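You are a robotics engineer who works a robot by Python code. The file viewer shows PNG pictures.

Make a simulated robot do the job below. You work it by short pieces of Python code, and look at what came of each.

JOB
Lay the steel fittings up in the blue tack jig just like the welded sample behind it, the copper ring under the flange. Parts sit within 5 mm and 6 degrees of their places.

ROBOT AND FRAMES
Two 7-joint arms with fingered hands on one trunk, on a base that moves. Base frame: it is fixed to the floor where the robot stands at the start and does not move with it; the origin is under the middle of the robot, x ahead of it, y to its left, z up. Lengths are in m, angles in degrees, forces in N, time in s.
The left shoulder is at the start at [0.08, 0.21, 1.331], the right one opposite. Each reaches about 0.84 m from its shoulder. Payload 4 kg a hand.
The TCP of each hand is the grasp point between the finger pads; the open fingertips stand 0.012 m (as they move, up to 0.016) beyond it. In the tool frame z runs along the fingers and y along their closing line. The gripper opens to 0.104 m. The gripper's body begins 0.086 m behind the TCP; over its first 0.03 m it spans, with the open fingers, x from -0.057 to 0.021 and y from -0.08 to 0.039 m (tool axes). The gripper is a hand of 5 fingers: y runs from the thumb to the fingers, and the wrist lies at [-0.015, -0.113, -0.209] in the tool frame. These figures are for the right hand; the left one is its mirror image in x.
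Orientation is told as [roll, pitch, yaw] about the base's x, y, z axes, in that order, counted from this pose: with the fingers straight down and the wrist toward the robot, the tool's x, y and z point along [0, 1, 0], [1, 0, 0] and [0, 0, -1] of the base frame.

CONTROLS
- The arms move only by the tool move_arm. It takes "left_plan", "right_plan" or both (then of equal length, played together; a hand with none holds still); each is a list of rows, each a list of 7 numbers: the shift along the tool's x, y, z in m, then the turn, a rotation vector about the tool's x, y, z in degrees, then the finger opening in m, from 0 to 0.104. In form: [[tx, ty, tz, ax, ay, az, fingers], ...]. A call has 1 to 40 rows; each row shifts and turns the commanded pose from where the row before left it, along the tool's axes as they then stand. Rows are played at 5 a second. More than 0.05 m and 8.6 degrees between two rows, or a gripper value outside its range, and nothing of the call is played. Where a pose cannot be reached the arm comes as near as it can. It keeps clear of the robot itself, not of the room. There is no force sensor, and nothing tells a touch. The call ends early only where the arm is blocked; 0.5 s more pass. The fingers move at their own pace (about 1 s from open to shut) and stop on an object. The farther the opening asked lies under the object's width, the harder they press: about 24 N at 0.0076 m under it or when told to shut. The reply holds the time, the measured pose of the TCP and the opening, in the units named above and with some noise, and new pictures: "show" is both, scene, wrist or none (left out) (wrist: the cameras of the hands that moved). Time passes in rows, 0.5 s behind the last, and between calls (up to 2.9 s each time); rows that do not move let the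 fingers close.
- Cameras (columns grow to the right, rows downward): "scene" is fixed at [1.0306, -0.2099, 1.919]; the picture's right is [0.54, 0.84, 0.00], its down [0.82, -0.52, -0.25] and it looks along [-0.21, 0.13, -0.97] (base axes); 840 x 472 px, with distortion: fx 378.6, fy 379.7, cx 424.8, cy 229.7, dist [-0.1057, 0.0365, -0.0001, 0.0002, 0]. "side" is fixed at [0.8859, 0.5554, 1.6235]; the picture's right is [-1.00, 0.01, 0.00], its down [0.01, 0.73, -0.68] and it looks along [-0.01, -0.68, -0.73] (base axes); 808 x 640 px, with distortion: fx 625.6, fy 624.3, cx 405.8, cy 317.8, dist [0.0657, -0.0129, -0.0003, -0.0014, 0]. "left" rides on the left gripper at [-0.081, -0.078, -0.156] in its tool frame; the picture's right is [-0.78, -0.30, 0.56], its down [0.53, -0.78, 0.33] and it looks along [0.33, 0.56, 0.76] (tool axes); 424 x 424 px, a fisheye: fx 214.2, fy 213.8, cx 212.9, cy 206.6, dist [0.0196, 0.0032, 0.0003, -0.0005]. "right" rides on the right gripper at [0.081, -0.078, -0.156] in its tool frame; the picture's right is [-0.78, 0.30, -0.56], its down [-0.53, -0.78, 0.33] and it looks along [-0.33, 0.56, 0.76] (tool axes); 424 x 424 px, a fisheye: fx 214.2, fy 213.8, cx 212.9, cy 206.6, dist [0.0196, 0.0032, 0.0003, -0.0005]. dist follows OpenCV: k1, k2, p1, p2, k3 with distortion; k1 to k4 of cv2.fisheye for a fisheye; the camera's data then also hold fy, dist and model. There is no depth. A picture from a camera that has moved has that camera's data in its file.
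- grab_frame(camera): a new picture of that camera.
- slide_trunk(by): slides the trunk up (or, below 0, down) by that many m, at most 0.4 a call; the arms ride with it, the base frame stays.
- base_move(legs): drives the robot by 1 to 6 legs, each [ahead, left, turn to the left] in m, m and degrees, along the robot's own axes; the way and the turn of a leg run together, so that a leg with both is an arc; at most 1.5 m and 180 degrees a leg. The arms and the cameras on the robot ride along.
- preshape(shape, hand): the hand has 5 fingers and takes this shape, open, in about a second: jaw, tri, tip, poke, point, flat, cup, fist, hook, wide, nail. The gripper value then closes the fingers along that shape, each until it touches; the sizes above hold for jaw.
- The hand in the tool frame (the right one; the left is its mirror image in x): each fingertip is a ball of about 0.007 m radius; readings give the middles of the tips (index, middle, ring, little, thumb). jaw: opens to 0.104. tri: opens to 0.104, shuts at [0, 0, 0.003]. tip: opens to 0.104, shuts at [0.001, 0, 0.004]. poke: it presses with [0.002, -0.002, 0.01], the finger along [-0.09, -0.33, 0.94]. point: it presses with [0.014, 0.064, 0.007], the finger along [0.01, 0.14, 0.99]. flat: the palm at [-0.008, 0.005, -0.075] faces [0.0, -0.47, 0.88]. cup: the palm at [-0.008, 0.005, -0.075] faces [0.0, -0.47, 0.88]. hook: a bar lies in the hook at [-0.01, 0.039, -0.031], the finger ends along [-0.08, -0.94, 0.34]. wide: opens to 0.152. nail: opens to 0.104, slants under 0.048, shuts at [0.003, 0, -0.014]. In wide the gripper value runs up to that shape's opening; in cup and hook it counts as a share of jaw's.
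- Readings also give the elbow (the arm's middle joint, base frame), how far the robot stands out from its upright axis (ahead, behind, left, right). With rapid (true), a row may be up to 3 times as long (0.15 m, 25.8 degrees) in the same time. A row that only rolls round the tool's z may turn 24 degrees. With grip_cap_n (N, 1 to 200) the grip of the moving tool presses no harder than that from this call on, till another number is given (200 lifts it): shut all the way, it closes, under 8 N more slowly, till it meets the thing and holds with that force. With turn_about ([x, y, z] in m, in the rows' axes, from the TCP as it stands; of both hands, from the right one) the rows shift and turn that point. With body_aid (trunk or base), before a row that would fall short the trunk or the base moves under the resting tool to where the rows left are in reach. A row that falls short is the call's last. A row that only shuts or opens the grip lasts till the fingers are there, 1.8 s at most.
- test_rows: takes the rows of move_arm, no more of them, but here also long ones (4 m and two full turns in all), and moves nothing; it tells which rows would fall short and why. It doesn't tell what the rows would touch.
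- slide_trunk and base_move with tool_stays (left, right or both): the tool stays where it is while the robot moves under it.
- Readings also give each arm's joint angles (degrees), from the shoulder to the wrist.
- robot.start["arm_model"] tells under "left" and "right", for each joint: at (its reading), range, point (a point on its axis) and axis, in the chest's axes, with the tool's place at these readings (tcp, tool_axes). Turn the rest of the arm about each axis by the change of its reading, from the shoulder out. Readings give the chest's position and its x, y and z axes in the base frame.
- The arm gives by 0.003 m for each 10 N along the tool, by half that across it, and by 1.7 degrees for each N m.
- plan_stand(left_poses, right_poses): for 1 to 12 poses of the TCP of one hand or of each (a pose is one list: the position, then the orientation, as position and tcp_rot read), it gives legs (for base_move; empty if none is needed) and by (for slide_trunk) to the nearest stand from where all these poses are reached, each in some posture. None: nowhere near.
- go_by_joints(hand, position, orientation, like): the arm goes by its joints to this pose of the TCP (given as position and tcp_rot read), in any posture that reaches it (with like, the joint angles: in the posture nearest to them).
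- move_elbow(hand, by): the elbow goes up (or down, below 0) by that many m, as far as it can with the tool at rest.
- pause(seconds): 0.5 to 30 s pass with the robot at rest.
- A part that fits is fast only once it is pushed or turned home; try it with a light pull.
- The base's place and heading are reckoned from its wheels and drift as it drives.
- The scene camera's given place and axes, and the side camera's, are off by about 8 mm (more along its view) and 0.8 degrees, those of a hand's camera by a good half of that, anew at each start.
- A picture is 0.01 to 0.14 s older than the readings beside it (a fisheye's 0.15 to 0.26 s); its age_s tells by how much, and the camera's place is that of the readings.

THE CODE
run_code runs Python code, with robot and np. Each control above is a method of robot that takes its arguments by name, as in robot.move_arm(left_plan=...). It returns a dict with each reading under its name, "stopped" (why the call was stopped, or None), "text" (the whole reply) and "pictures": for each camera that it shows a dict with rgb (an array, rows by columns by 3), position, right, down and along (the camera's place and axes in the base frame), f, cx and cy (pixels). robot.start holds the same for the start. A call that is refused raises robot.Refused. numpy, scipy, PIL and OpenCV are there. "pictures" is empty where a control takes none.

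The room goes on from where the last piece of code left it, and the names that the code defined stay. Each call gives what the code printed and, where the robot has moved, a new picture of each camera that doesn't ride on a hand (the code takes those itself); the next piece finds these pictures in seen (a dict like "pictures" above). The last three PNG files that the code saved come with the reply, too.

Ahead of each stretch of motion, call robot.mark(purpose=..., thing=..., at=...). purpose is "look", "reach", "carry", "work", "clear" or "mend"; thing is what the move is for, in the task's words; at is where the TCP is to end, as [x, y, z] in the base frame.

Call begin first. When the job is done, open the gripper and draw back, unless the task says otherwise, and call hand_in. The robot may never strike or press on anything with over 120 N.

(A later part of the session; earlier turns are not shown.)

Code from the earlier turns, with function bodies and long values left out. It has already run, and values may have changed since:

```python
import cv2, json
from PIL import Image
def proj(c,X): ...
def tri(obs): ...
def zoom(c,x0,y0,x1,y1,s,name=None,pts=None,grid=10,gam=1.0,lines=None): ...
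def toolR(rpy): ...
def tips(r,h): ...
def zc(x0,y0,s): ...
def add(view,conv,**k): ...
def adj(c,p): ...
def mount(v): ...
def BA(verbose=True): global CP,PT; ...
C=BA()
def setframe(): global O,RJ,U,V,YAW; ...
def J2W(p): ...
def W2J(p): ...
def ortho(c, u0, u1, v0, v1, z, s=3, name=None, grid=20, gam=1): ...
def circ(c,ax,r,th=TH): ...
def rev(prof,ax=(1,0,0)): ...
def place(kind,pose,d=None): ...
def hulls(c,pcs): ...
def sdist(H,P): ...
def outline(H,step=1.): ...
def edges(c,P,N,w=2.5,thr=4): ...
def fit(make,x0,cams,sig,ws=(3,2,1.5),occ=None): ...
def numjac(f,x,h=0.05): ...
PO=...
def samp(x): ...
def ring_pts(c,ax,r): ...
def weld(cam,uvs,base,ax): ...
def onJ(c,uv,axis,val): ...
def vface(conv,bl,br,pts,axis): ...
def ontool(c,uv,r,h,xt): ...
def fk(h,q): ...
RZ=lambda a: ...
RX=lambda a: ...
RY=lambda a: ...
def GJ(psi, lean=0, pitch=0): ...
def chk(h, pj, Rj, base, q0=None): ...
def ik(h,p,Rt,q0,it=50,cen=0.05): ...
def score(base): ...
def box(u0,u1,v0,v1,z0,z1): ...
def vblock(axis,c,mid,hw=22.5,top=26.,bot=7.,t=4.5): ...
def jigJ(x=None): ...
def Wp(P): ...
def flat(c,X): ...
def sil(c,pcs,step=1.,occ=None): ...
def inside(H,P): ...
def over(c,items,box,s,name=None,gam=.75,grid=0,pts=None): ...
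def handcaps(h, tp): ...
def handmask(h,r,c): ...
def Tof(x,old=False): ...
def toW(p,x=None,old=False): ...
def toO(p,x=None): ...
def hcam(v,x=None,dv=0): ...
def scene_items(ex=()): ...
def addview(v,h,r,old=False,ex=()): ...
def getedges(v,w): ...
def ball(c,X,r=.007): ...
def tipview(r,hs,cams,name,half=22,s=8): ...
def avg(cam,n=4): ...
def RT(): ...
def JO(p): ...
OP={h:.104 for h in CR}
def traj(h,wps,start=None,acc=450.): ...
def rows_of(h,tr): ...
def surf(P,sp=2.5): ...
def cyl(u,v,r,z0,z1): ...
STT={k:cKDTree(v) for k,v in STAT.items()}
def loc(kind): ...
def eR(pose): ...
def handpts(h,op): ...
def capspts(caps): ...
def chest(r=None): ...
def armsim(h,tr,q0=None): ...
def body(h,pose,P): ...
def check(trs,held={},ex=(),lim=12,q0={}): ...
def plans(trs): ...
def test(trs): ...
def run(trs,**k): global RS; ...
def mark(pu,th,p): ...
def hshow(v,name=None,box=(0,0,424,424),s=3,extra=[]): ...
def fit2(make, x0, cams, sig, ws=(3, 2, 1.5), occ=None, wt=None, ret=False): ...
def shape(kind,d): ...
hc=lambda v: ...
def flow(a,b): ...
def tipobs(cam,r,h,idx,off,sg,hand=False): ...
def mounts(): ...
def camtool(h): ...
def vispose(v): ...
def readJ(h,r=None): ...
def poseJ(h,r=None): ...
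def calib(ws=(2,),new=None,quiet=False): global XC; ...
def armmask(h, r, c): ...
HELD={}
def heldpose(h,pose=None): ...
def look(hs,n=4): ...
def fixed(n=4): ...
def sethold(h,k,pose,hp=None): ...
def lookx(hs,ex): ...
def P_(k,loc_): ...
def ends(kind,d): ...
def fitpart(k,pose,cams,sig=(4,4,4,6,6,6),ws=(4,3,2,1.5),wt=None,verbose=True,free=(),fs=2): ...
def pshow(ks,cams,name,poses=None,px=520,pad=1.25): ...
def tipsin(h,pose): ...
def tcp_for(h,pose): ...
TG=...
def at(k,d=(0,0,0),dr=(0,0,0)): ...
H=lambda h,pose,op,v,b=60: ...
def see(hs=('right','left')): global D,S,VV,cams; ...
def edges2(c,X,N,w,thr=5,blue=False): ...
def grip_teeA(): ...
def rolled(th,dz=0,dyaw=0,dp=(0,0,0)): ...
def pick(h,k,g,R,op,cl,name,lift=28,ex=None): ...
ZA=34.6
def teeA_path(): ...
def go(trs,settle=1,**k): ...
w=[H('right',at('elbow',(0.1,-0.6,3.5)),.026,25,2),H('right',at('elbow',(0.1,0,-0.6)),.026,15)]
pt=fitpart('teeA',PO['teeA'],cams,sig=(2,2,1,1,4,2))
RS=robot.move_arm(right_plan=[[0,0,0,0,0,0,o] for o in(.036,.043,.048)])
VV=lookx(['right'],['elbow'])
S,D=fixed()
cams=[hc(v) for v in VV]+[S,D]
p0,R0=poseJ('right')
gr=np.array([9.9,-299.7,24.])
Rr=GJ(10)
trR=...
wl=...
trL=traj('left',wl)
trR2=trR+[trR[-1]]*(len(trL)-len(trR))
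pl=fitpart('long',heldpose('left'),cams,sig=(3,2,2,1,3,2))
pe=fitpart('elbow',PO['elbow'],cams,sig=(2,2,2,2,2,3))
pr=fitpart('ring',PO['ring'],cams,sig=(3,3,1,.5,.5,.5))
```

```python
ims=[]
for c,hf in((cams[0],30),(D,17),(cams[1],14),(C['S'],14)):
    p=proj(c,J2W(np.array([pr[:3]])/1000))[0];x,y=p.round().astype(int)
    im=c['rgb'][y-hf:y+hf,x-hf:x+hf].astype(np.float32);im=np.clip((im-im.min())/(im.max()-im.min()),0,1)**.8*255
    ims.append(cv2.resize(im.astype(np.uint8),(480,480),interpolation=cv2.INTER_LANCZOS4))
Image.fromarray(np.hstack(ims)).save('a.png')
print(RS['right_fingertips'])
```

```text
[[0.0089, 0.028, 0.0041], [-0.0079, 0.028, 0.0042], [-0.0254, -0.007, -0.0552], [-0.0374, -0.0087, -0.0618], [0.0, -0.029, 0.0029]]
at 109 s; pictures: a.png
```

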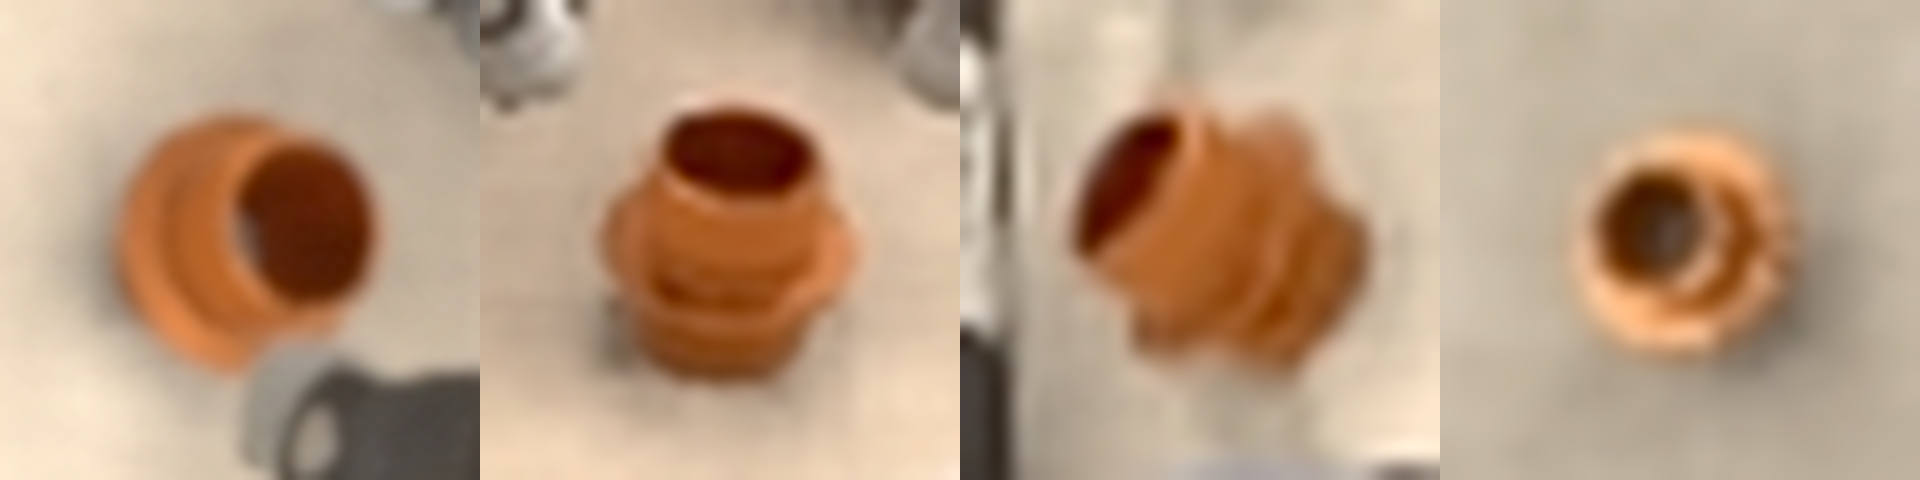

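```python
PO['elbow']=[-0.1,0.4,ZA,0,0,90.2];PO['ring']=[10.7,-301.0,10.2,0,0,0]
sethold('left','long',[-115.9,-1.1,59.4,0,.7,.3])
wl=[H('left',at('long',(-1.2,0.2,17)),.026,30,3),H('left',at('long',(-1.0,0.2,3)),.026,30,2),H('left',at('long',(-0.6,0.2,-0.6)),.026,15)]
trL=traj('left',wl)
p0,_=poseJ('right');Rr=GJ(10);g=np.array([10.7,-301.0,22.3])-Rr@np.array([0.2,-0.9,0])
trR=traj('right',[(g+[0,0,13],Rr,.040,50,6),(g,Rr,.038,30)])
check({'right':trR,'left':trL},held=HELD)
mark('carry','long pipe',wl[-1][0]);r=go({'right':trR,'left':trL},settle=2)
VV=lookx(['right','left'],['ring']);S,D=fixed();cams=[hc(v) for v in VV]+[S,D]
pl=fitpart('long',heldpose('left'),cams,sig=(3,2,2,1,3,2));print(heldpose('left').round(1))
pe=fitpart('elbow',PO['elbow'],cams,sig=(2,2,2,2,2,3))
pr=fitpart('ring',PO['ring'],cams,sig=(3,3,1,.5,.5,.5));tipsin('right',pr)
pshow(['long','elbow'],[cams[1],S,D],'a.png',{'long':pl,'elbow':pe},pad=1.15);pshow(['ring'],[cams[0],cams[1],D],'b.png',{'ring':pr},pad=2.2)
```

```text
left 6 rows; ik err 0.0 margin 28 q [ -8.  20. -34.  92.  37. -81. -45.] elbow [-297.  308.  134.] {'held-jig': (0.5, 6), 'held-elbow': (1.2, 6)}
right 4 rows; ik err 0.0 margin 32 q [ 52.  20. -17.  87.  31. -78. -43.] elbow [-335. -181.  133.] {'ring': (1.9, 'th1', 4)}
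arm-arm (172, 'palm', 'cam', 4)
right at [  10.  -300.3   24.3] err [-1.6  0.8  2. ] [ 0.1  0.  -0. ] open 0.0372 q [50.9, 19.7, -15.6, 86.2, 31.0, -78.1, -43.8]
left at [-109.6   -0.1   37.4] err [1.4 0.5 1.2] [-0.1  0.   0. ] open 0.0316 q [-18.4, 17.9, -20.5, 91.7, 33.8, -83.1, -47.7]
T [-0.73 -5.33 -2.59] +- [0.14 0.13 0.3 ] [-0.02 -0.02  0.  ] scale 0.0063 L [-0.   0.9 -4.1] [0.36 0.27 0.05] R [-0.2  0.5 -6.4] [ 0.53 -0.46 -0.06]
 view right n 174 res 0.22 dv [ 0.4  0.2  0.1 -0.  -0.4  0.2]
 view left n 383 res 0.21 dv [-0.5  1.1  0.3  0.4  0.  -0.3]
long [-110.     2.3   37.6   -0.1    0.4   -0.2] rot [-0.1  0.4 -0.2]  sd [0.2 0.4 0.7 1.  0.6 0.4] res 0.14
[-110.     1.7   35.8   -0.1   -0.     0. ]
elbow [-0.5  0.1 35.4 -0.1 -0.8 90.4] rot [ 0.8 -0.1  0.2]  sd [0.4 0.4 0.6 0.9 1.3 0.8] res 0.24
ring [  10.8 -302.     9.4    0.1   -0.    -0. ] rot [ 0.1 -0.  -0. ]  sd [0.3 0.3 0.4 0.5 0.5 0.5] res 0.24
  tip in part [24.2 14.8 10.2]
  tip in part [27.2 -1.8  9.7]
  tip in part [-27.   -3.6  10.9]
at 111 s; pictures: scene, side, a.png, b.png
```

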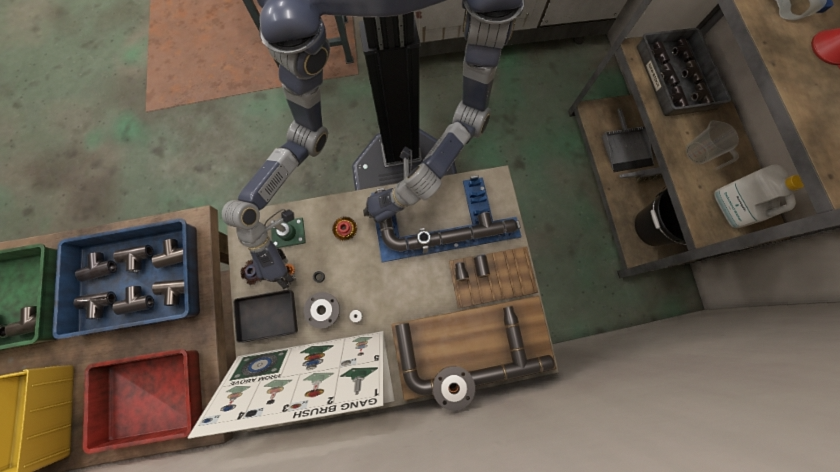

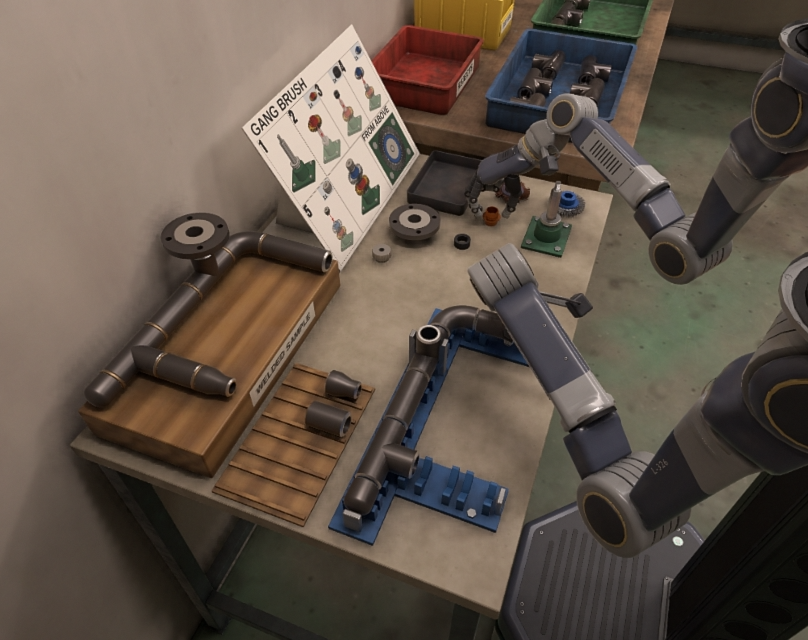

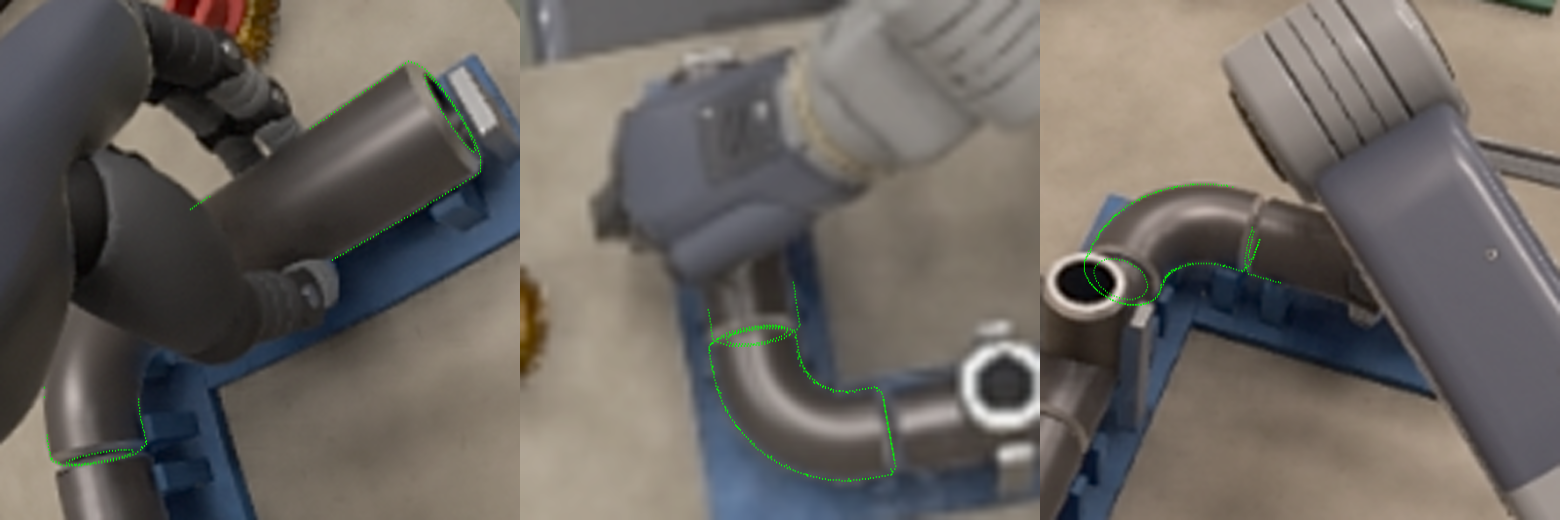

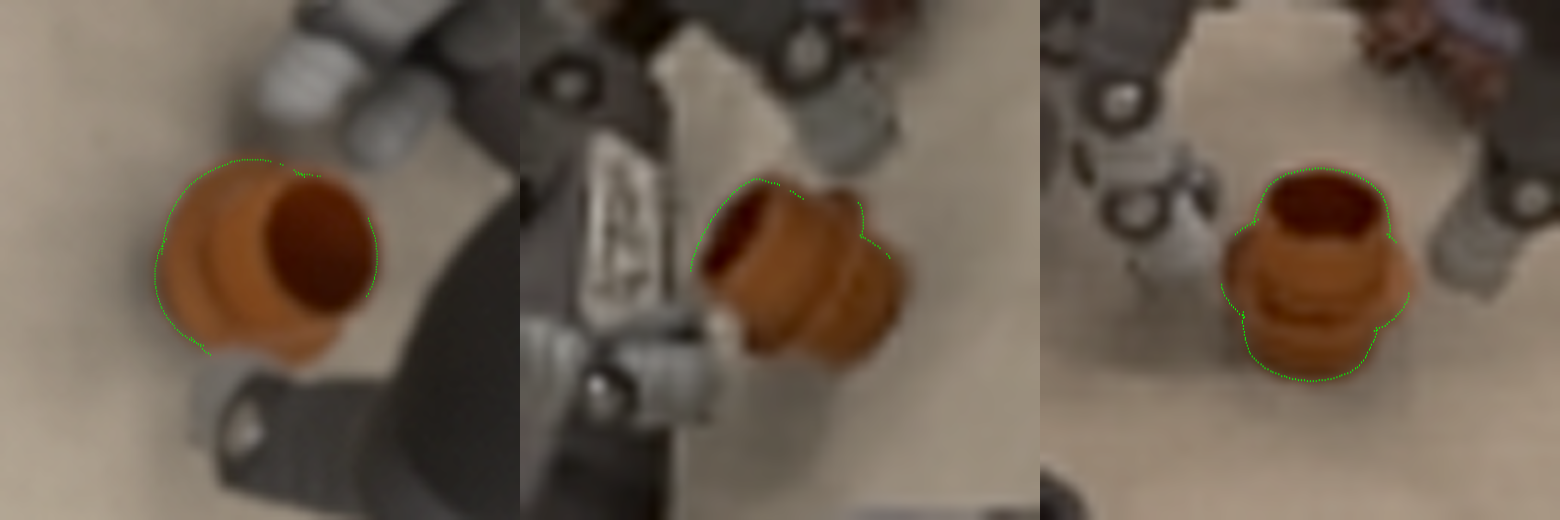

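```python
p0,R0=poseJ('right');p1,R1=poseJ('left')
g=p0+[.8,-1.2,-1.5]
trR=[(p0,R0,.038),(g,R0,.030),(g,R0,.022),(g,R0,.014),(g,R0,.014)]
q1=p1+[-.3,-.5,-.6]
trL=[(p1,R1,.026),(q1,R1,.026),(q1,R1,.036),(q1,R1,.043),(q1,R1,.048)]
mark('reach','copper ring',g);r=run({'right':trR,'left':trL})
del HELD['left'];PO['long']=[-110.3,0.3,ZA,0,0,0]
VV=lookx(['right','left'],['ring','long']);S,D=fixed();cams=[hc(v) for v in VV]+[S,D]
pl=fitpart('long',PO['long'],cams,sig=(3,2,2,1,3,2));tipsin('left',pl)
pr=fitpart('ring',[10.8,-301.6,9.8,0,0,0],cams,sig=(3,3,1,4,4,.5));tipsin('right',pr)
pshow(['long','elbow'],[cams[1],S,D],'a.png',{'long':pl},pad=1.15);pshow(['ring'],[cams[0],cams[1],D],'b.png',{'ring':pr},pad=2.2)
```

```text
right at [  12.7 -301.7   23.1] err [1.4 0.1 1.1] [ 0. -0.  0.] open 0.0183 q [50.8, 19.8, -15.6, 85.8, 31.1, -77.8, -43.9]
left at [-110.1   -0.5   33.3] err [ 0.1 -0.8 -4.2] [ 0.1  0.2 -0.1] open 0.0481 q [-18.4, 17.8, -20.5, 91.2, 33.8, -82.6, -48.0]
T [-0.74 -5.35 -2.59] +- [0.14 0.13 0.3 ] [-0.01 -0.02  0.01] scale 0.0063 L [ 0.   0.9 -4.1] [0.36 0.27 0.06] R [-0.1  0.5 -6.4] [ 0.52 -0.45 -0.06]
 view right n 162 res 0.22 dv [ 0.4 -0.6 -0.5 -0.4 -0.1 -0.1]
 view left n 321 res 0.23 dv [ 1.3  0.2 -0.4  0.  -0.8 -0.1]
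long [-109.8    2.3   37.8   -0.2    0.3   -0.1] rot [-0.2  0.3 -0.1]  sd [0.2 0.4 0.7 1.  0.6 0.4] res 0.16
  tip in part [ -9.1 -32.4  -7. ]
  tip in part [  9.1 -32.   -7.4]
  tip in part [ 0.5 30.5 -6.2]
ring [  12.  -302.2    9.5    1.4    1.2    0. ] rot [ 1.4  1.2 -0. ]  sd [0.5 0.3 0.6 1.8 2.3 0.5] res 0.16
  tip in part [12.6 12.5  8.7]
  tip in part [16.4 -5.3  8.7]
  tip in part [-18.3  -2.7   9.4]
at 113 s; pictures: scene, side, a.png, b.png
```

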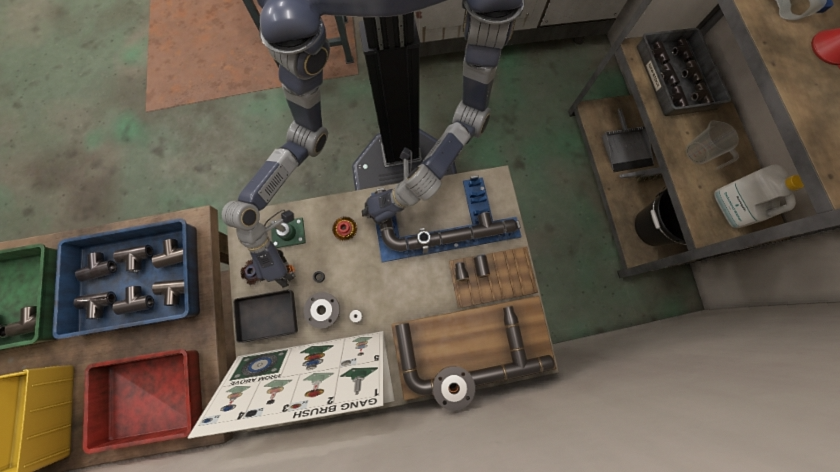

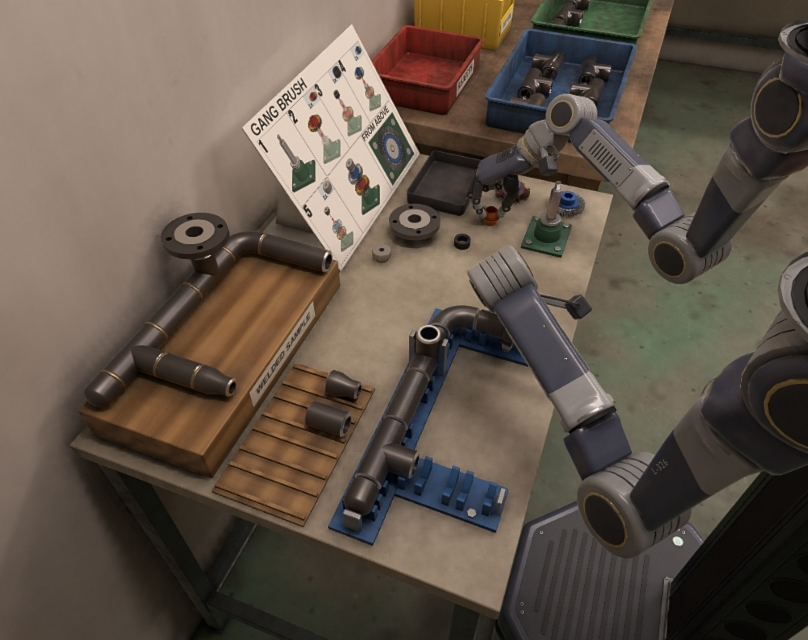

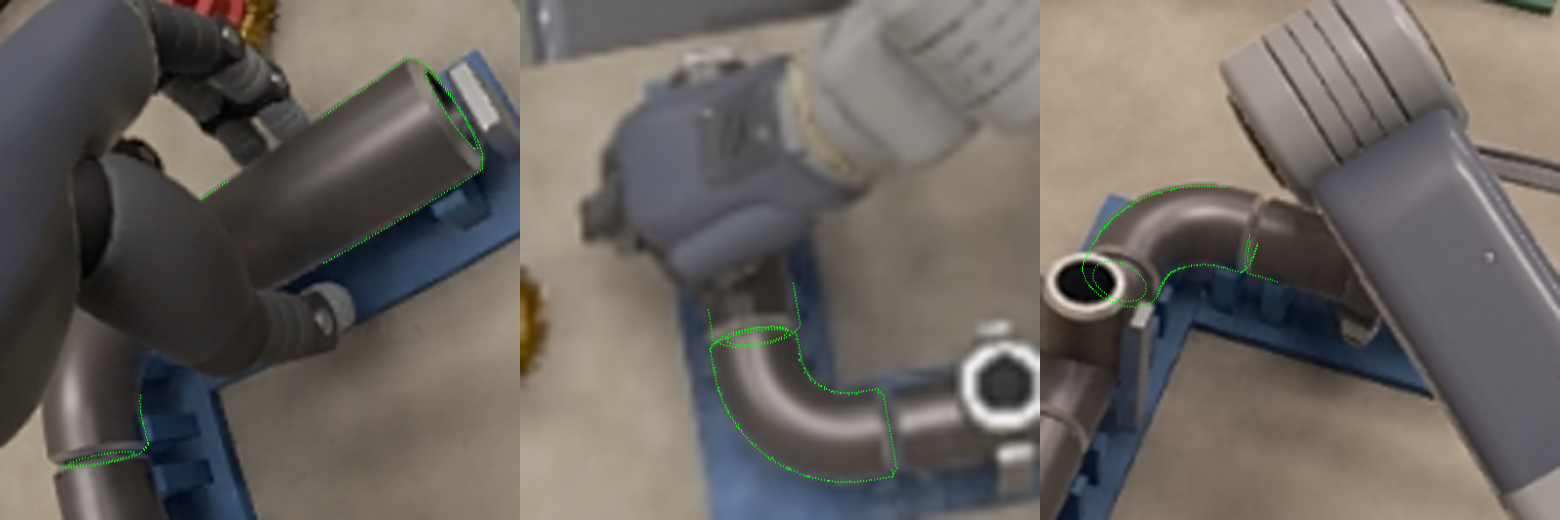

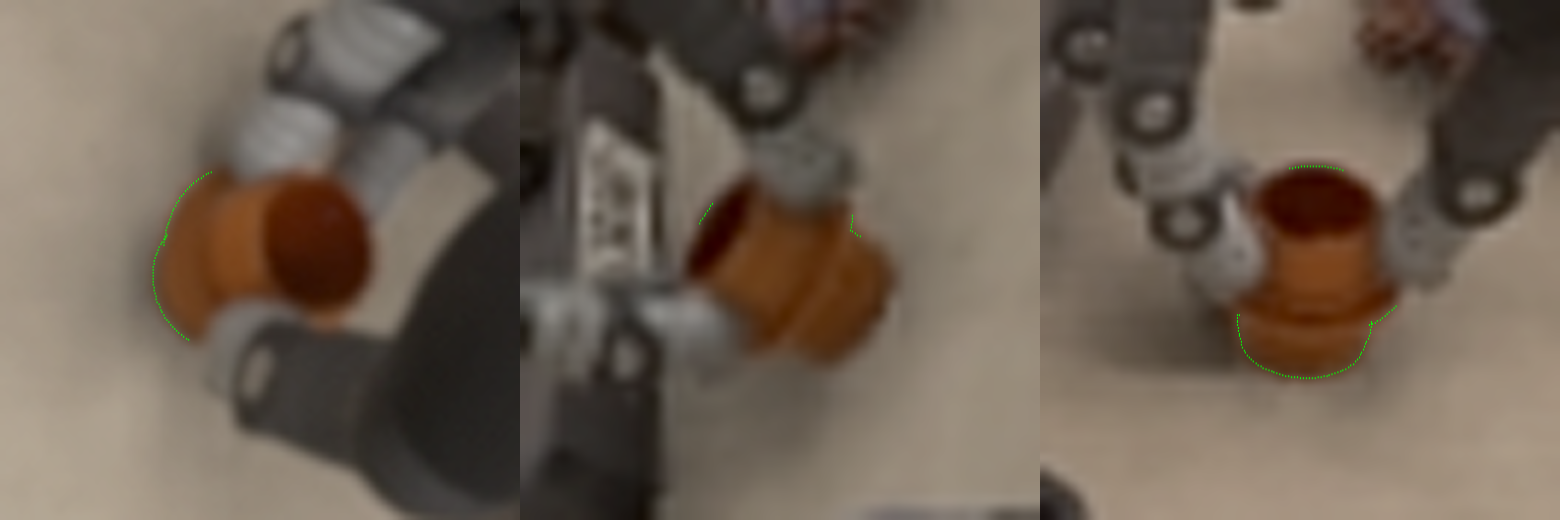

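```python
PO['ring']=[12,-302.1,9.8,0,0,0];sethold('right','ring',PO['ring'])
print('cams in J',W2J(D['position'])*1000,W2J(S['position'])*1000)
print(list(STT.keys()))
p1,R1=poseJ('left')
for P,psi in(((-250,520,170),-60),((-200,560,180),-45),((-300,480,140),-60),((-180,520,200),-20)):
    trL=traj('left',[(p1+[0,0,50],R1,.048,110,25),(np.array([-170,250,150.]),GJ((psi-90)/2),.048,210,90),(np.array(P,float),GJ(psi),.048,210)])
    print(P,psi);q=check({'left':trL},held=HELD);test({'left':trL})
    sim=armsim('left',trL);X,rad,I=body('left',trL[-1],sim[-1][3])
    print('  extent v',(X[:,1]+rad).max().round(),'wrist etc',np.round(sim[-1][3]))
    cD=W2J(D['position'])*1000
    for t in([0,98,90],[-79,285,35],[-136,285,35],[100,250,17],[100,189,17]):
        d=np.array(t)-cD;d/=np.linalg.norm(d);Y=X-cD;print('   ray clear',t,(np.linalg.norm(Y-np.outer(Y@d,d),axis=1)-rad).min().round())
```

```text
cams in J [-192.89369556  687.39759329  785.48250584] [ 232.66203783   45.07133234 1090.56780259]
['jig', 'board', 'rack', 'sample', 'poster', 'tray', 'arbor', 'bits']
(-250, 520, 170) -60
left 18 rows; ik err 111.4 margin 0 q [ 107.   44.  -57.  107.   90. -115.  -73.] elbow [-456.  497.  198.] {'long': (-1.8, 'ring2', 0)}
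arm-arm (169, 'palm', 'cam', 2)
left hand would fall short: row 13, 14, 15, 16, 17, 18 (row 13: the arm would meet the robot's body; short by 0.007 m and 0.0 degrees; another posture of the arm reaches the last pose; with body_aid the robot looks for a place from which the rows are in reach)
left fingertips at the last pose, as now bent (base frame): [[0.76, 0.38, 0.993], [0.778, 0.383, 0.993], [0.788, 0.423, 1.053], [0.799, 0.425, 1.059], [0.761, 0.444, 0.993]]
  extent v 667.0 wrist etc [[-382.  311.  492.]
 [-382.  311.  422.]
 [-400.  371.  357.]
 [-456.  497.  198.]
 [-387.  520.  264.]
 [-241.  602.  381.]
 [-218.  563.  327.]]
   ray clear [0, 98, 90] 184.0
   ray clear [-79, 285, 35] 106.0
   ray clear [-136, 285, 35] 90.0
   ray clear [100, 250, 17] 164.0
   ray clear [100, 189, 17] 173.0
(-200, 560, 180) -45
left 18 rows; ik err 83.2 margin 0 q [ 107.   46.  -49.   99.   84. -115.  -64.] elbow [-457.  505.  205.] {'long': (-1.8, 'ring2', 0)}
arm-arm (169, 'palm', 'cam', 2)
every row is in reach
left fingertips at the last pose, as now bent (base frame): [[0.831, 0.398, 1.003], [0.847, 0.405, 1.003], [0.847, 0.446, 1.063], [0.857, 0.451, 1.069], [0.815, 0.46, 1.003]]
  extent v 699.0 wrist etc [[-382.  311.  492.]
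 [-382.  311.  422.]
 [-401.  373.  360.]
 [-457.  505.  205.]
 [-395.  541.  272.]
 [-269.  651.  389.]
 [-239.  621.  333.]]
   ray clear [0, 98, 90] 218.0
   ray clear [-79, 285, 35] 107.0
   ray clear [-136, 285, 35] 94.0
   ray clear [100, 250, 17] 180.0
   ray clear [100, 189, 17] 194.0
(-300, 480, 140) -60
left 17 rows; ik err 219.2 margin 0 q [ 107.   30.  -56.  118.   85. -115.  -72.] elbow [-438.  440.  156.] {'long': (-1.8, 'ring2', 0)}
arm-arm (169, 'palm', 'cam', 2)
left hand would fall short: row 13, 14, 15, 16, 17 (row 13: the arm would meet the robot's body; short by 0.036 m and 2.0 degrees; another posture of the arm reaches the last pose; with body_aid the robot looks for a place from which the rows are in reach)
left fingertips at the last pose, as now bent (base frame): [[0.698, 0.362, 0.962], [0.716, 0.365, 0.962], [0.727, 0.404, 1.022], [0.737, 0.407, 1.028], [0.699, 0.426, 0.963]]
  extent v 627.0 wrist etc [[-382.  311.  492.]
 [-382.  311.  422.]
 [-395.  354.  344.]
 [-438.  440.  156.]
 [-380.  464.  231.]
 [-250.  548.  364.]
 [-220.  507.  315.]]
   ray clear [0, 98, 90] 170.0
   ray clear [-79, 285, 35] 89.0
   ray clear [-136, 285, 35] 67.0
   ray clear [100, 250, 17] 162.0
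   ray clear [100, 189, 17] 168.0
(-180, 520, 200) -20
left 17 rows; ik err 105.2 margin 0 q [ 101.   35.  -38.  117.   70. -115.  -38.] elbow [-425.  465.  167.] {'long': (-1.8, 'ring2', 0)}
arm-arm (169, 'palm', 'cam', 2)
every row is in reach
left fingertips at the last pose, as now bent (base frame): [[0.847, 0.358, 1.023], [0.859, 0.371, 1.023], [0.841, 0.409, 1.083], [0.848, 0.417, 1.089], [0.806, 0.407, 1.024]]
  extent v 621.0 wrist etc [[-382.  311.  492.]
 [-382.  311.  422.]
 [-392.  362.  348.]
 [-425.  465.  167.]
 [-380.  488.  252.]
 [-282.  573.  409.]
 [-242.  559.  353.]]
   ray clear [0, 98, 90] 175.0
   ray clear [-79, 285, 35] 61.0
   ray clear [-136, 285, 35] 54.0
   ray clear [100, 250, 17] 135.0
   ray clear [100, 189, 17] 149.0
at 113 s; pictures: scene, side
```

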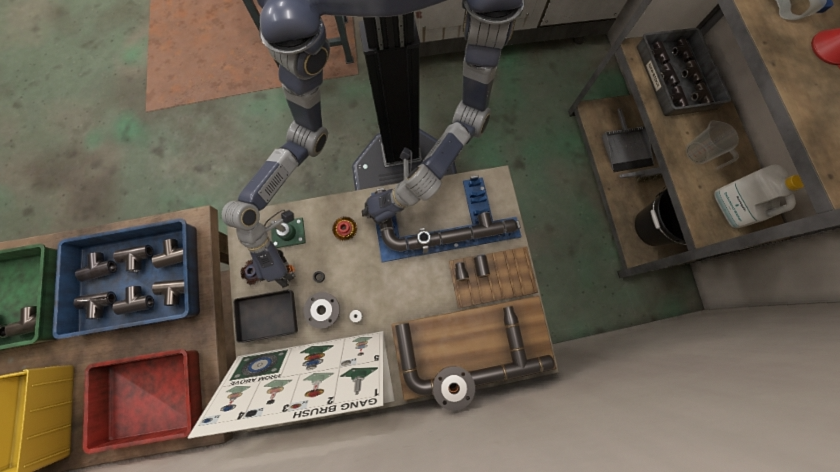

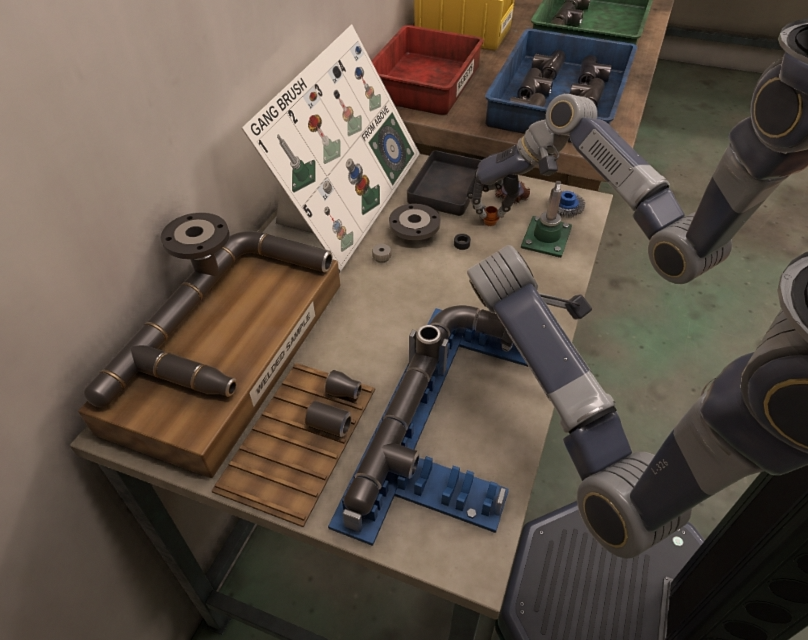

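```python
p1,R1=poseJ('left')
gs=P_('short',[0,0,3.2]);gd=P_('red',[0,0,3.2])
for lean in(0,15,-15,-25):
  for pitch in(0,):
    Rl=GJ(-90,lean,pitch);print('== lean',lean,pitch,'z',Rl[:,2].round(2))
    ps=np.array(TG['short'][:3])+[0,0,3.2];pd=np.array(TG['red'][:3])+[0,0,3.2]
    w=[(p1+[0,0,50],R1,.048,110,25),(np.array([-60,220,130.]),Rl,.048,210),(gs+[0,0,70],Rl,.048,210),(gs,Rl,.048,100,0),(gs+[0,0,70],Rl,.048,210),(ps+[0,0,50],Rl,.048,210),(ps,Rl,.048,100,0),(ps+[0,0,50],Rl,.048,210),(gd+[0,0,70],Rl,.048,210),(gd,Rl,.048,100,0),(gd+[0,0,70],Rl,.048,210),(pd+[0,0,50],Rl,.048,210),(pd,Rl,.048,100,0)]
    tr=[(p1,R1,.048)]+[x[:3] for x in w]
    print(robot.test_rows(**plans({'left':tr})[0])['text'].split('\n')[0])
    trL=traj('left',w);sim=armsim('left',trL)
    for nm,t in(('gs',gs),('ps',ps),('gd',gd),('pd',pd)):
        i=np.argmin([np.linalg.norm(a[0]-t) for a in trL]);print('  ',nm,'err',round(sim[i][1]*1000,1),'margin',round(sim[i][2]),sim[i][0].round())
print([j['range'] for j in robot.start['arm_model']['left']['joints']] if 'joints' in robot.start['arm_model']['left'] else robot.start['arm_model']['left'])
for px,z in(((573,112),-830),((622,275),-830)): print(onJ(S,np.array([px],float),z/1000))
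```

```text
== lean 0 0 z [ 0.  0. -1.]
every row is in reach
   gs err 0.0 margin 38 [ 30.  58. -67.  48.  89. -77. -83.]
   ps err 0.0 margin 35 [ 72.  52. -94.  97.  86. -76. -69.]
   gd err 0.0 margin 43 [ 23.  58. -68.  48.  89. -72. -77.]
   pd err 0.0 margin 24 [  83.   56. -108.  107.   87.  -68.  -68.]
== lean 15 0 z [ 0.26  0.   -0.97]
every row is in reach
   gs err 0.0 margin 45 [ 38.  47. -63.  65.  75. -70. -85.]
   ps err 0.0 margin 20 [  87.   44. -100.  107.   74.  -70.  -77.]
   gd err 0.0 margin 53 [ 33.  51. -71.  66.  78. -62. -77.]
   pd err 0.0 margin 17 [  90.   66. -122.  116.   84.  -45.  -74.]
== lean -15 0 z [-0.26 -0.   -0.97]
every row is in reach
   gs err 0.0 margin 16 [ 14.  66. -63.  18.  95. -88. -88.]
   ps err 0.0 margin 32 [ 61.  57. -91.  84.  97. -83. -65.]
   gd err 0.0 margin 16 [  7.  66. -60.  18.  94. -85. -83.]
   pd err 0.0 margin 35 [  72.   56. -101.   95.   95.  -79.  -63.]
== lean -25 0 z [-0.42 -0.   -0.91]
left hand would fall short: row 3, 4, 5, 9, 10, 11 (row 3: joint 4 at its end (1 is at the shoulder); short by 0.005 m and 0.0 degrees; another posture of the arm reaches the last pose; with body_aid the robot looks for a place from which the rows are in reach)
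   gs err 80.0 margin 0 [  3.  72. -55.   2.  90. -95. -94.]
   ps err 0.0 margin 26 [ 54.  58. -90.  74. 102. -89. -63.]
   gd err 80.8 margin 0 [ -3.  72. -52.   2.  90. -92. -89.]
   pd err 0.0 margin 30 [ 65.  57. -99.  86. 101. -85. -61.]
{'at': [-17.77, 45.75, 8.95, 102.59, -12.84, -110.35, 0.8], 'range': [[-107.0, 107.0], [-66.0, 124.0], [-147.0, 147.0], [2.0, 147.0], [-164.0, 164.0], [-115.0, 115.0], [-172.0, 172.0]], 'point': [[0.0765, 0.2106, 0.0702], [0.0767, 0.2105, 0.0002], [0.1383, 0.1908, -0.0624], [0.2678, 0.1461, -0.2228], [0.3029, 0.1494, -0.1313], [0.4123, 0.1469, 0.0409], [0.4546, 0.1468, -0.0148]], 'axis': [[-0.0025, 0.0004, 1.0], [-0.3051, -0.9523, -0.0004], [-0.6839, 0.2189, 0.696], [-0.1983, -0.9738, 0.1114], [-0.5362, 0.0127, -0.844], [-0.0111, -0.9999, -0.008], [-0.6049, 0.0003, 0.7963]], 'slides': [False, False, False, False, False, False, False], 'tcp': [0.5266, 0.1318, -0.1678], 'tool_axes': [[-0.0001, 1.0, -0.0005], [1.0, 0.0001, 0.0039], [0.0039, -0.0005, -1.0]]}
Traceback (most recent call last):
  File "code81", line 14, in <module>
    for px,z in(((573,112),-830),((622,275),-830)): print(onJ(S,np.array([px],float),z/1000))
                                                          ~~~^^^^^^^^^^^^^^^^^^^^^^^^^^^^^^^
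TypeError: onJ() missing 1 required positional argument: 'val'
at 113 s; pictures: scene, side
```

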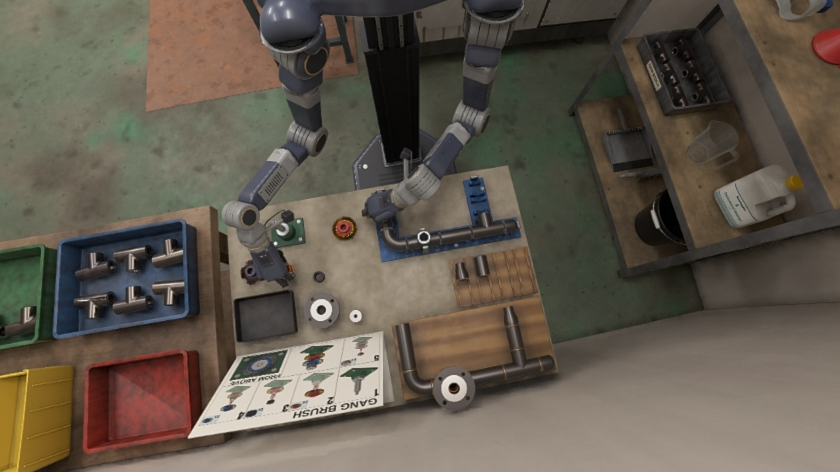

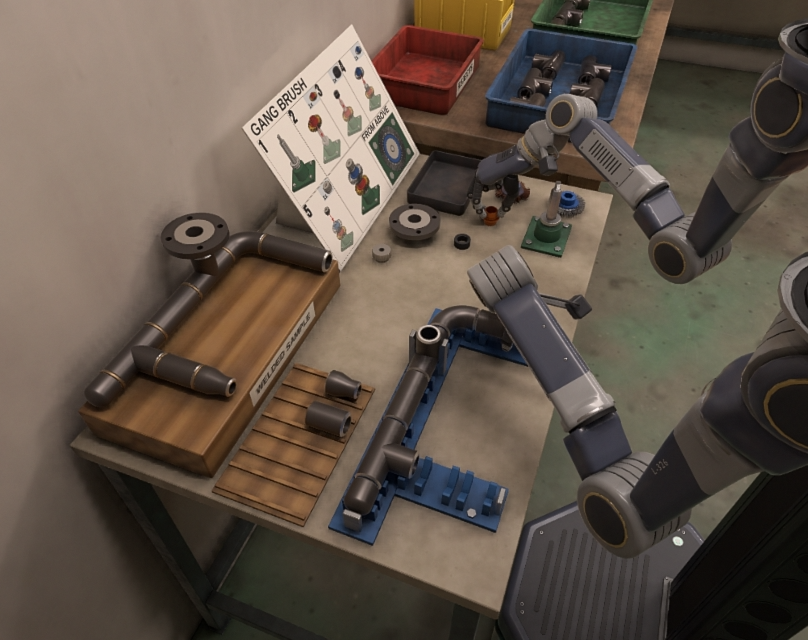

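```python
for px in((573,112),(622,275),(700,0)): print([np.round(np.array(onJ(S,np.array([px],float),2,z/1000))*1000) for z in(-830,-400,0)])
p0,R0=poseJ('right');p1,R1=poseJ('left');Rl=GJ(-90)
trL=traj('left',[(p1+[0,0,52],R1,.048,110,25),(np.array([-70,205,135.]),Rl,.048,210,80),(gs+[-8,0,85],Rl,.048,210,30),(gs+[0,0,34],Rl,.048,110)])
TG['ring']=[0.4,98.1,85.0,0,0,0]
for psi in(10,30,45):
    dz=psi-10
    w=[(p0+[0,0,10],R0,.014,40,5),(p0+[0,5,70],R0,.014,130,35),H('right',at('ring',(0,-150,55),(0,0,dz*.6)),.014,200),H('right',at('ring',(0,-12,45),(0,0,dz)),.014,200,18),H('right',at('ring',(0,0,22),(0,0,dz)),.014,60)]
    trR=traj('right',w);trR=[trR[0]]*3+trR;trL2=trL+[trL[-1]]*(len(trR)-len(trL))
    print(psi);check({'right':trR,'left':trL2},held=HELD,lim=25);test({'right':trR,'left':trL2})
```

```text
[array([-352134.,  671324.,    -830.]), array([-351904.,  671077.,    -400.]), array([-351689.,  670847.,       0.])]
[array([200585., 667068.,   -830.]), array([200598., 666823.,   -400.]), array([200609., 666595.,      0.])]
[array([-758756., 1330503.,    -830.]), array([-758366., 1329997.,    -400.]), array([-758002., 1329526.,       0.])]
10
left 20 rows; ik err 0.0 margin 13 q [ 31.  60. -68.  52.  90. -79. -79.] elbow [-171.  459.  266.] {'jig': (21.5, 'idx1', 0), 'elbow': (18.4, 'lit2', 0), 'long': (-1.8, 'ring2', 0), 'short': (18.2, 'mid1', 16), 'red': (18.9, 'mid1', 20)}
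right 20 rows; ik err 0.0 margin 18 q [ 12.  34. -58. 104.   6. -93.  41.] elbow [-231. -157.  166.] {'arbor': (23.2, 'wrist', 3), 'table': (14.6, 'mid1', 3), 'held-teeA': (8.7, 20), 'teeA': (23.7, 'mid1', 20), 'held-jig': (21.0, 20)}
arm-arm (98, 'palm', 'idx3', 20)
every row is in reach
left fingertips at the last pose, as now bent (base frame): [[0.966, 0.003, 0.876], [0.983, -0.004, 0.876], [1.012, 0.025, 0.936], [1.023, 0.022, 0.942], [0.999, 0.057, 0.877]]
right fingertips at the last pose, as now bent (base frame): [[0.851, -0.069, 0.942], [0.848, -0.087, 0.942], [0.823, -0.098, 1.011], [0.821, -0.11, 1.015], [0.817, -0.071, 0.943]]
30
left 20 rows; ik err 0.0 margin 13 q [ 31.  60. -68.  52.  90. -79. -79.] elbow [-171.  459.  266.] {'jig': (21.5, 'idx1', 0), 'elbow': (18.4, 'lit2', 0), 'long': (-1.8, 'ring2', 0), 'short': (18.2, 'mid1', 16), 'red': (18.9, 'mid1', 20)}
right 20 rows; ik err 0.0 margin 21 q [ 25.  40. -68. 105.  25. -82.  26.] elbow [-218. -205.  188.] {'arbor': (23.2, 'wrist', 3), 'table': (14.6, 'mid1', 3), 'held-teeA': (8.7, 20), 'teeA': (23.7, 'mid1', 20), 'held-jig': (21.0, 20)}
arm-arm (95, 'palm', 'idx3', 20)
every row is in reach
left fingertips at the last pose, as now bent (base frame): [[0.966, 0.003, 0.876], [0.983, -0.004, 0.876], [1.012, 0.025, 0.936], [1.023, 0.022, 0.942], [0.999, 0.057, 0.877]]
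right fingertips at the last pose, as now bent (base frame): [[0.848, -0.064, 0.942], [0.851, -0.082, 0.942], [0.832, -0.101, 1.011], [0.833, -0.113, 1.016], [0.816, -0.077, 0.943]]
45
left 20 rows; ik err 0.0 margin 13 q [ 31.  60. -68.  52.  90. -79. -79.] elbow [-171.  459.  266.] {'jig': (21.5, 'idx1', 0), 'elbow': (18.4, 'lit2', 0), 'long': (-1.8, 'ring2', 0), 'short': (18.2, 'mid1', 16), 'red': (18.9, 'mid1', 20)}
right 20 rows; ik err 0.0 margin 21 q [ 30.  45. -72. 102.  39. -75.  11.] elbow [-210. -229.  205.] {'arbor': (23.2, 'wrist', 3), 'table': (14.6, 'mid1', 3), 'held-teeA': (8.7, 20), 'teeA': (23.7, 'mid1', 20), 'held-jig': (20.9, 20)}
arm-arm (91, 'palm', 'mid3', 20)
every row is in reach
left fingertips at the last pose, as now bent (base frame): [[0.966, 0.003, 0.876], [0.983, -0.004, 0.876], [1.012, 0.025, 0.936], [1.023, 0.022, 0.942], [0.999, 0.057, 0.877]]
right fingertips at the last pose, as now bent (base frame): [[0.845, -0.061, 0.942], [0.853, -0.077, 0.942], [0.838, -0.1, 1.011], [0.843, -0.112, 1.016], [0.818, -0.082, 0.943]]
at 113 s; pictures: scene, side
```

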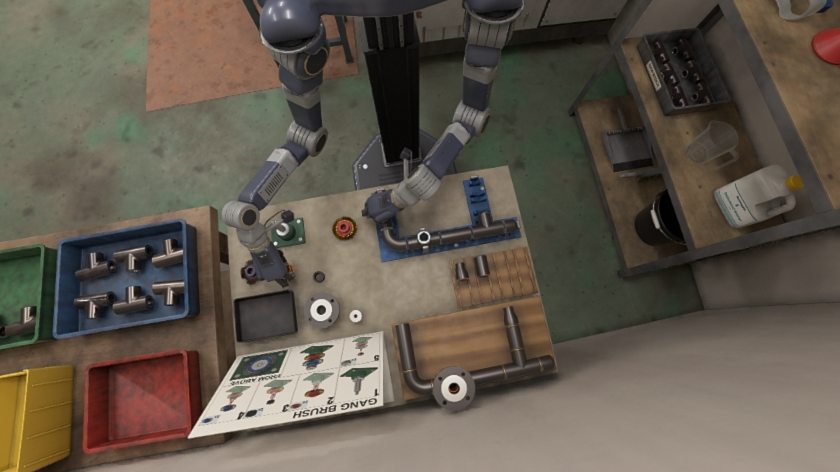

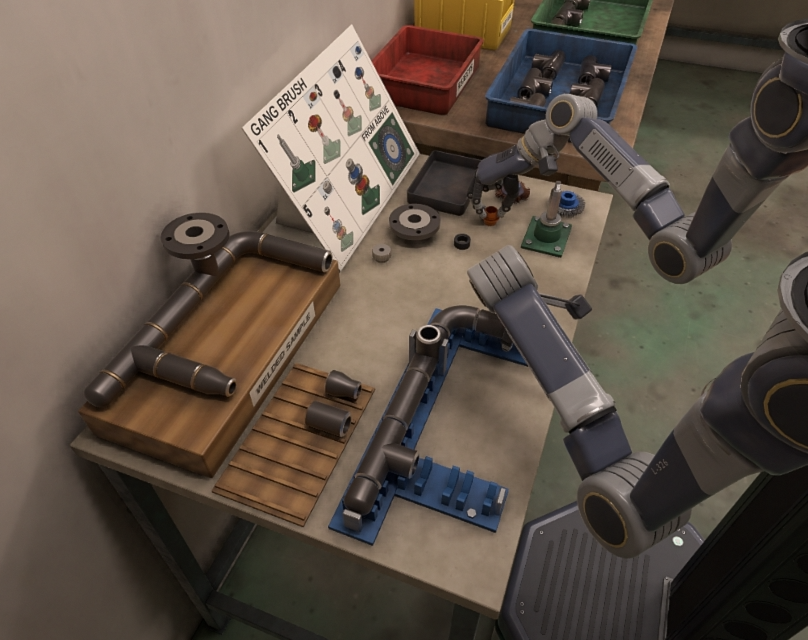

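```python
trR=traj('right',[(p0+[0,0,9],R0,.014,35,4),(p0+[0,4,45],R0,.014,90)]);trR=[trR[0]]*(len(trL)-len(trR))+trR
mark('reach','short pipe',gs+[0,0,34]);r=go({'right':trR,'left':trL},settle=2)
see()
pl=fitpart('long',PO['long'],cams,sig=(3,2,2,1,3,2))
pe=fitpart('elbow',PO['elbow'],cams,sig=(2,2,2,2,2,3))
pr=fitpart('ring',heldpose('right'),cams,sig=(2,2,2,6,6,.5));print(heldpose('right').round(1));tipsin('right',pr)
ps=fitpart('short',PO['short'],cams,sig=(3,3,1.5,1,1,2));tipsin('left',ps)
pd=fitpart('red',PO['red'],cams,sig=(3,3,1.5,1,3,3))
pshow(['long','elbow'],[S,D],'a.png',{'long':pl,'elbow':pe},pad=1.15,px=700);pshow(['ring'],[cams[0],S,D],'b.png',{'ring':pr},pad=2.2);pshow(['short','red'],[cams[1],S,D],'c.png',{'short':ps,'red':pd})
```

```text
right at [  11.6 -296.4   66.8] err [ 0.   1.1 -0.4] [0.  0.1 0. ] open 0.019 q [50.1, 22.8, -15.3, 91.6, 30.9, -85.2, -39.2]
left at [ 99.1 250.4  53.8] err [ 0.2 -0.6 -0.2] [-0.1 -0.3 -0.2] open 0.0485 q [10.6, 46.6, -9.6, 51.7, 44.4, -97.8, -88.2]
T [-0.74 -5.36 -2.6 ] +- [0.14 0.13 0.3 ] [-0.01 -0.02  0.  ] scale 0.0064 L [ 0.   0.9 -4.1] [0.36 0.27 0.06] R [-0.1  0.5 -6.4] [ 0.51 -0.45 -0.06]
 view right n 179 res 0.28 dv [ 0.2 -0.4 -0.9 -0.5  0.   0.2]
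 view left n 1258 res 0.38 dv [ 1.1  0.  -0.5 -1.3 -0.6  0. ]
long [-110.3    0.3   34.9   -0.     0.     0.1] rot [-0.   0.   0.1]  sd [3.  0.3 0.3 1.  0.6 0.5] res 0.32
elbow [-0.   1.  36.1 -1.  -0.7 91.2] rot [ 0.7 -1.   1. ]  sd [0.4 0.5 0.6 1.5 1.1 0.8] res 0.2
ring [  12.  -297.7   55.1    0.4    1.9    0. ] rot [ 0.4  1.7 -0. ]  sd [0.5 0.3 0.5 1.6 2.8 0.5] res 0.2
[  12.1 -297.3   55.    -0.     0.1   -0. ]
  tip in part [12.6 12.6  8.6]
  tip in part [16.5 -5.1  8.4]
  tip in part [-18.2  -2.6   8.7]
short [ 98.8 251.2  17.4   0.    0.2   0.4] rot [0.  0.2 0.4]  sd [0.3 0.5 1.2 1.  0.6 0.5] res 0.23
  tip in part [ -9.3 -31.6  33.3]
  tip in part [  8.9 -31.4  32.8]
  tip in part [ 0.8 31.2 33.5]
red [ 102.7  189.2   16.6   -0.     0.3 -180. ] rot [ 0.   1.7 -0.5]  sd [0.3 0.5 0.8 1.  1.4 1.1] res 0.15
at 117 s; pictures: scene, side, a.png, b.png, c.png
```

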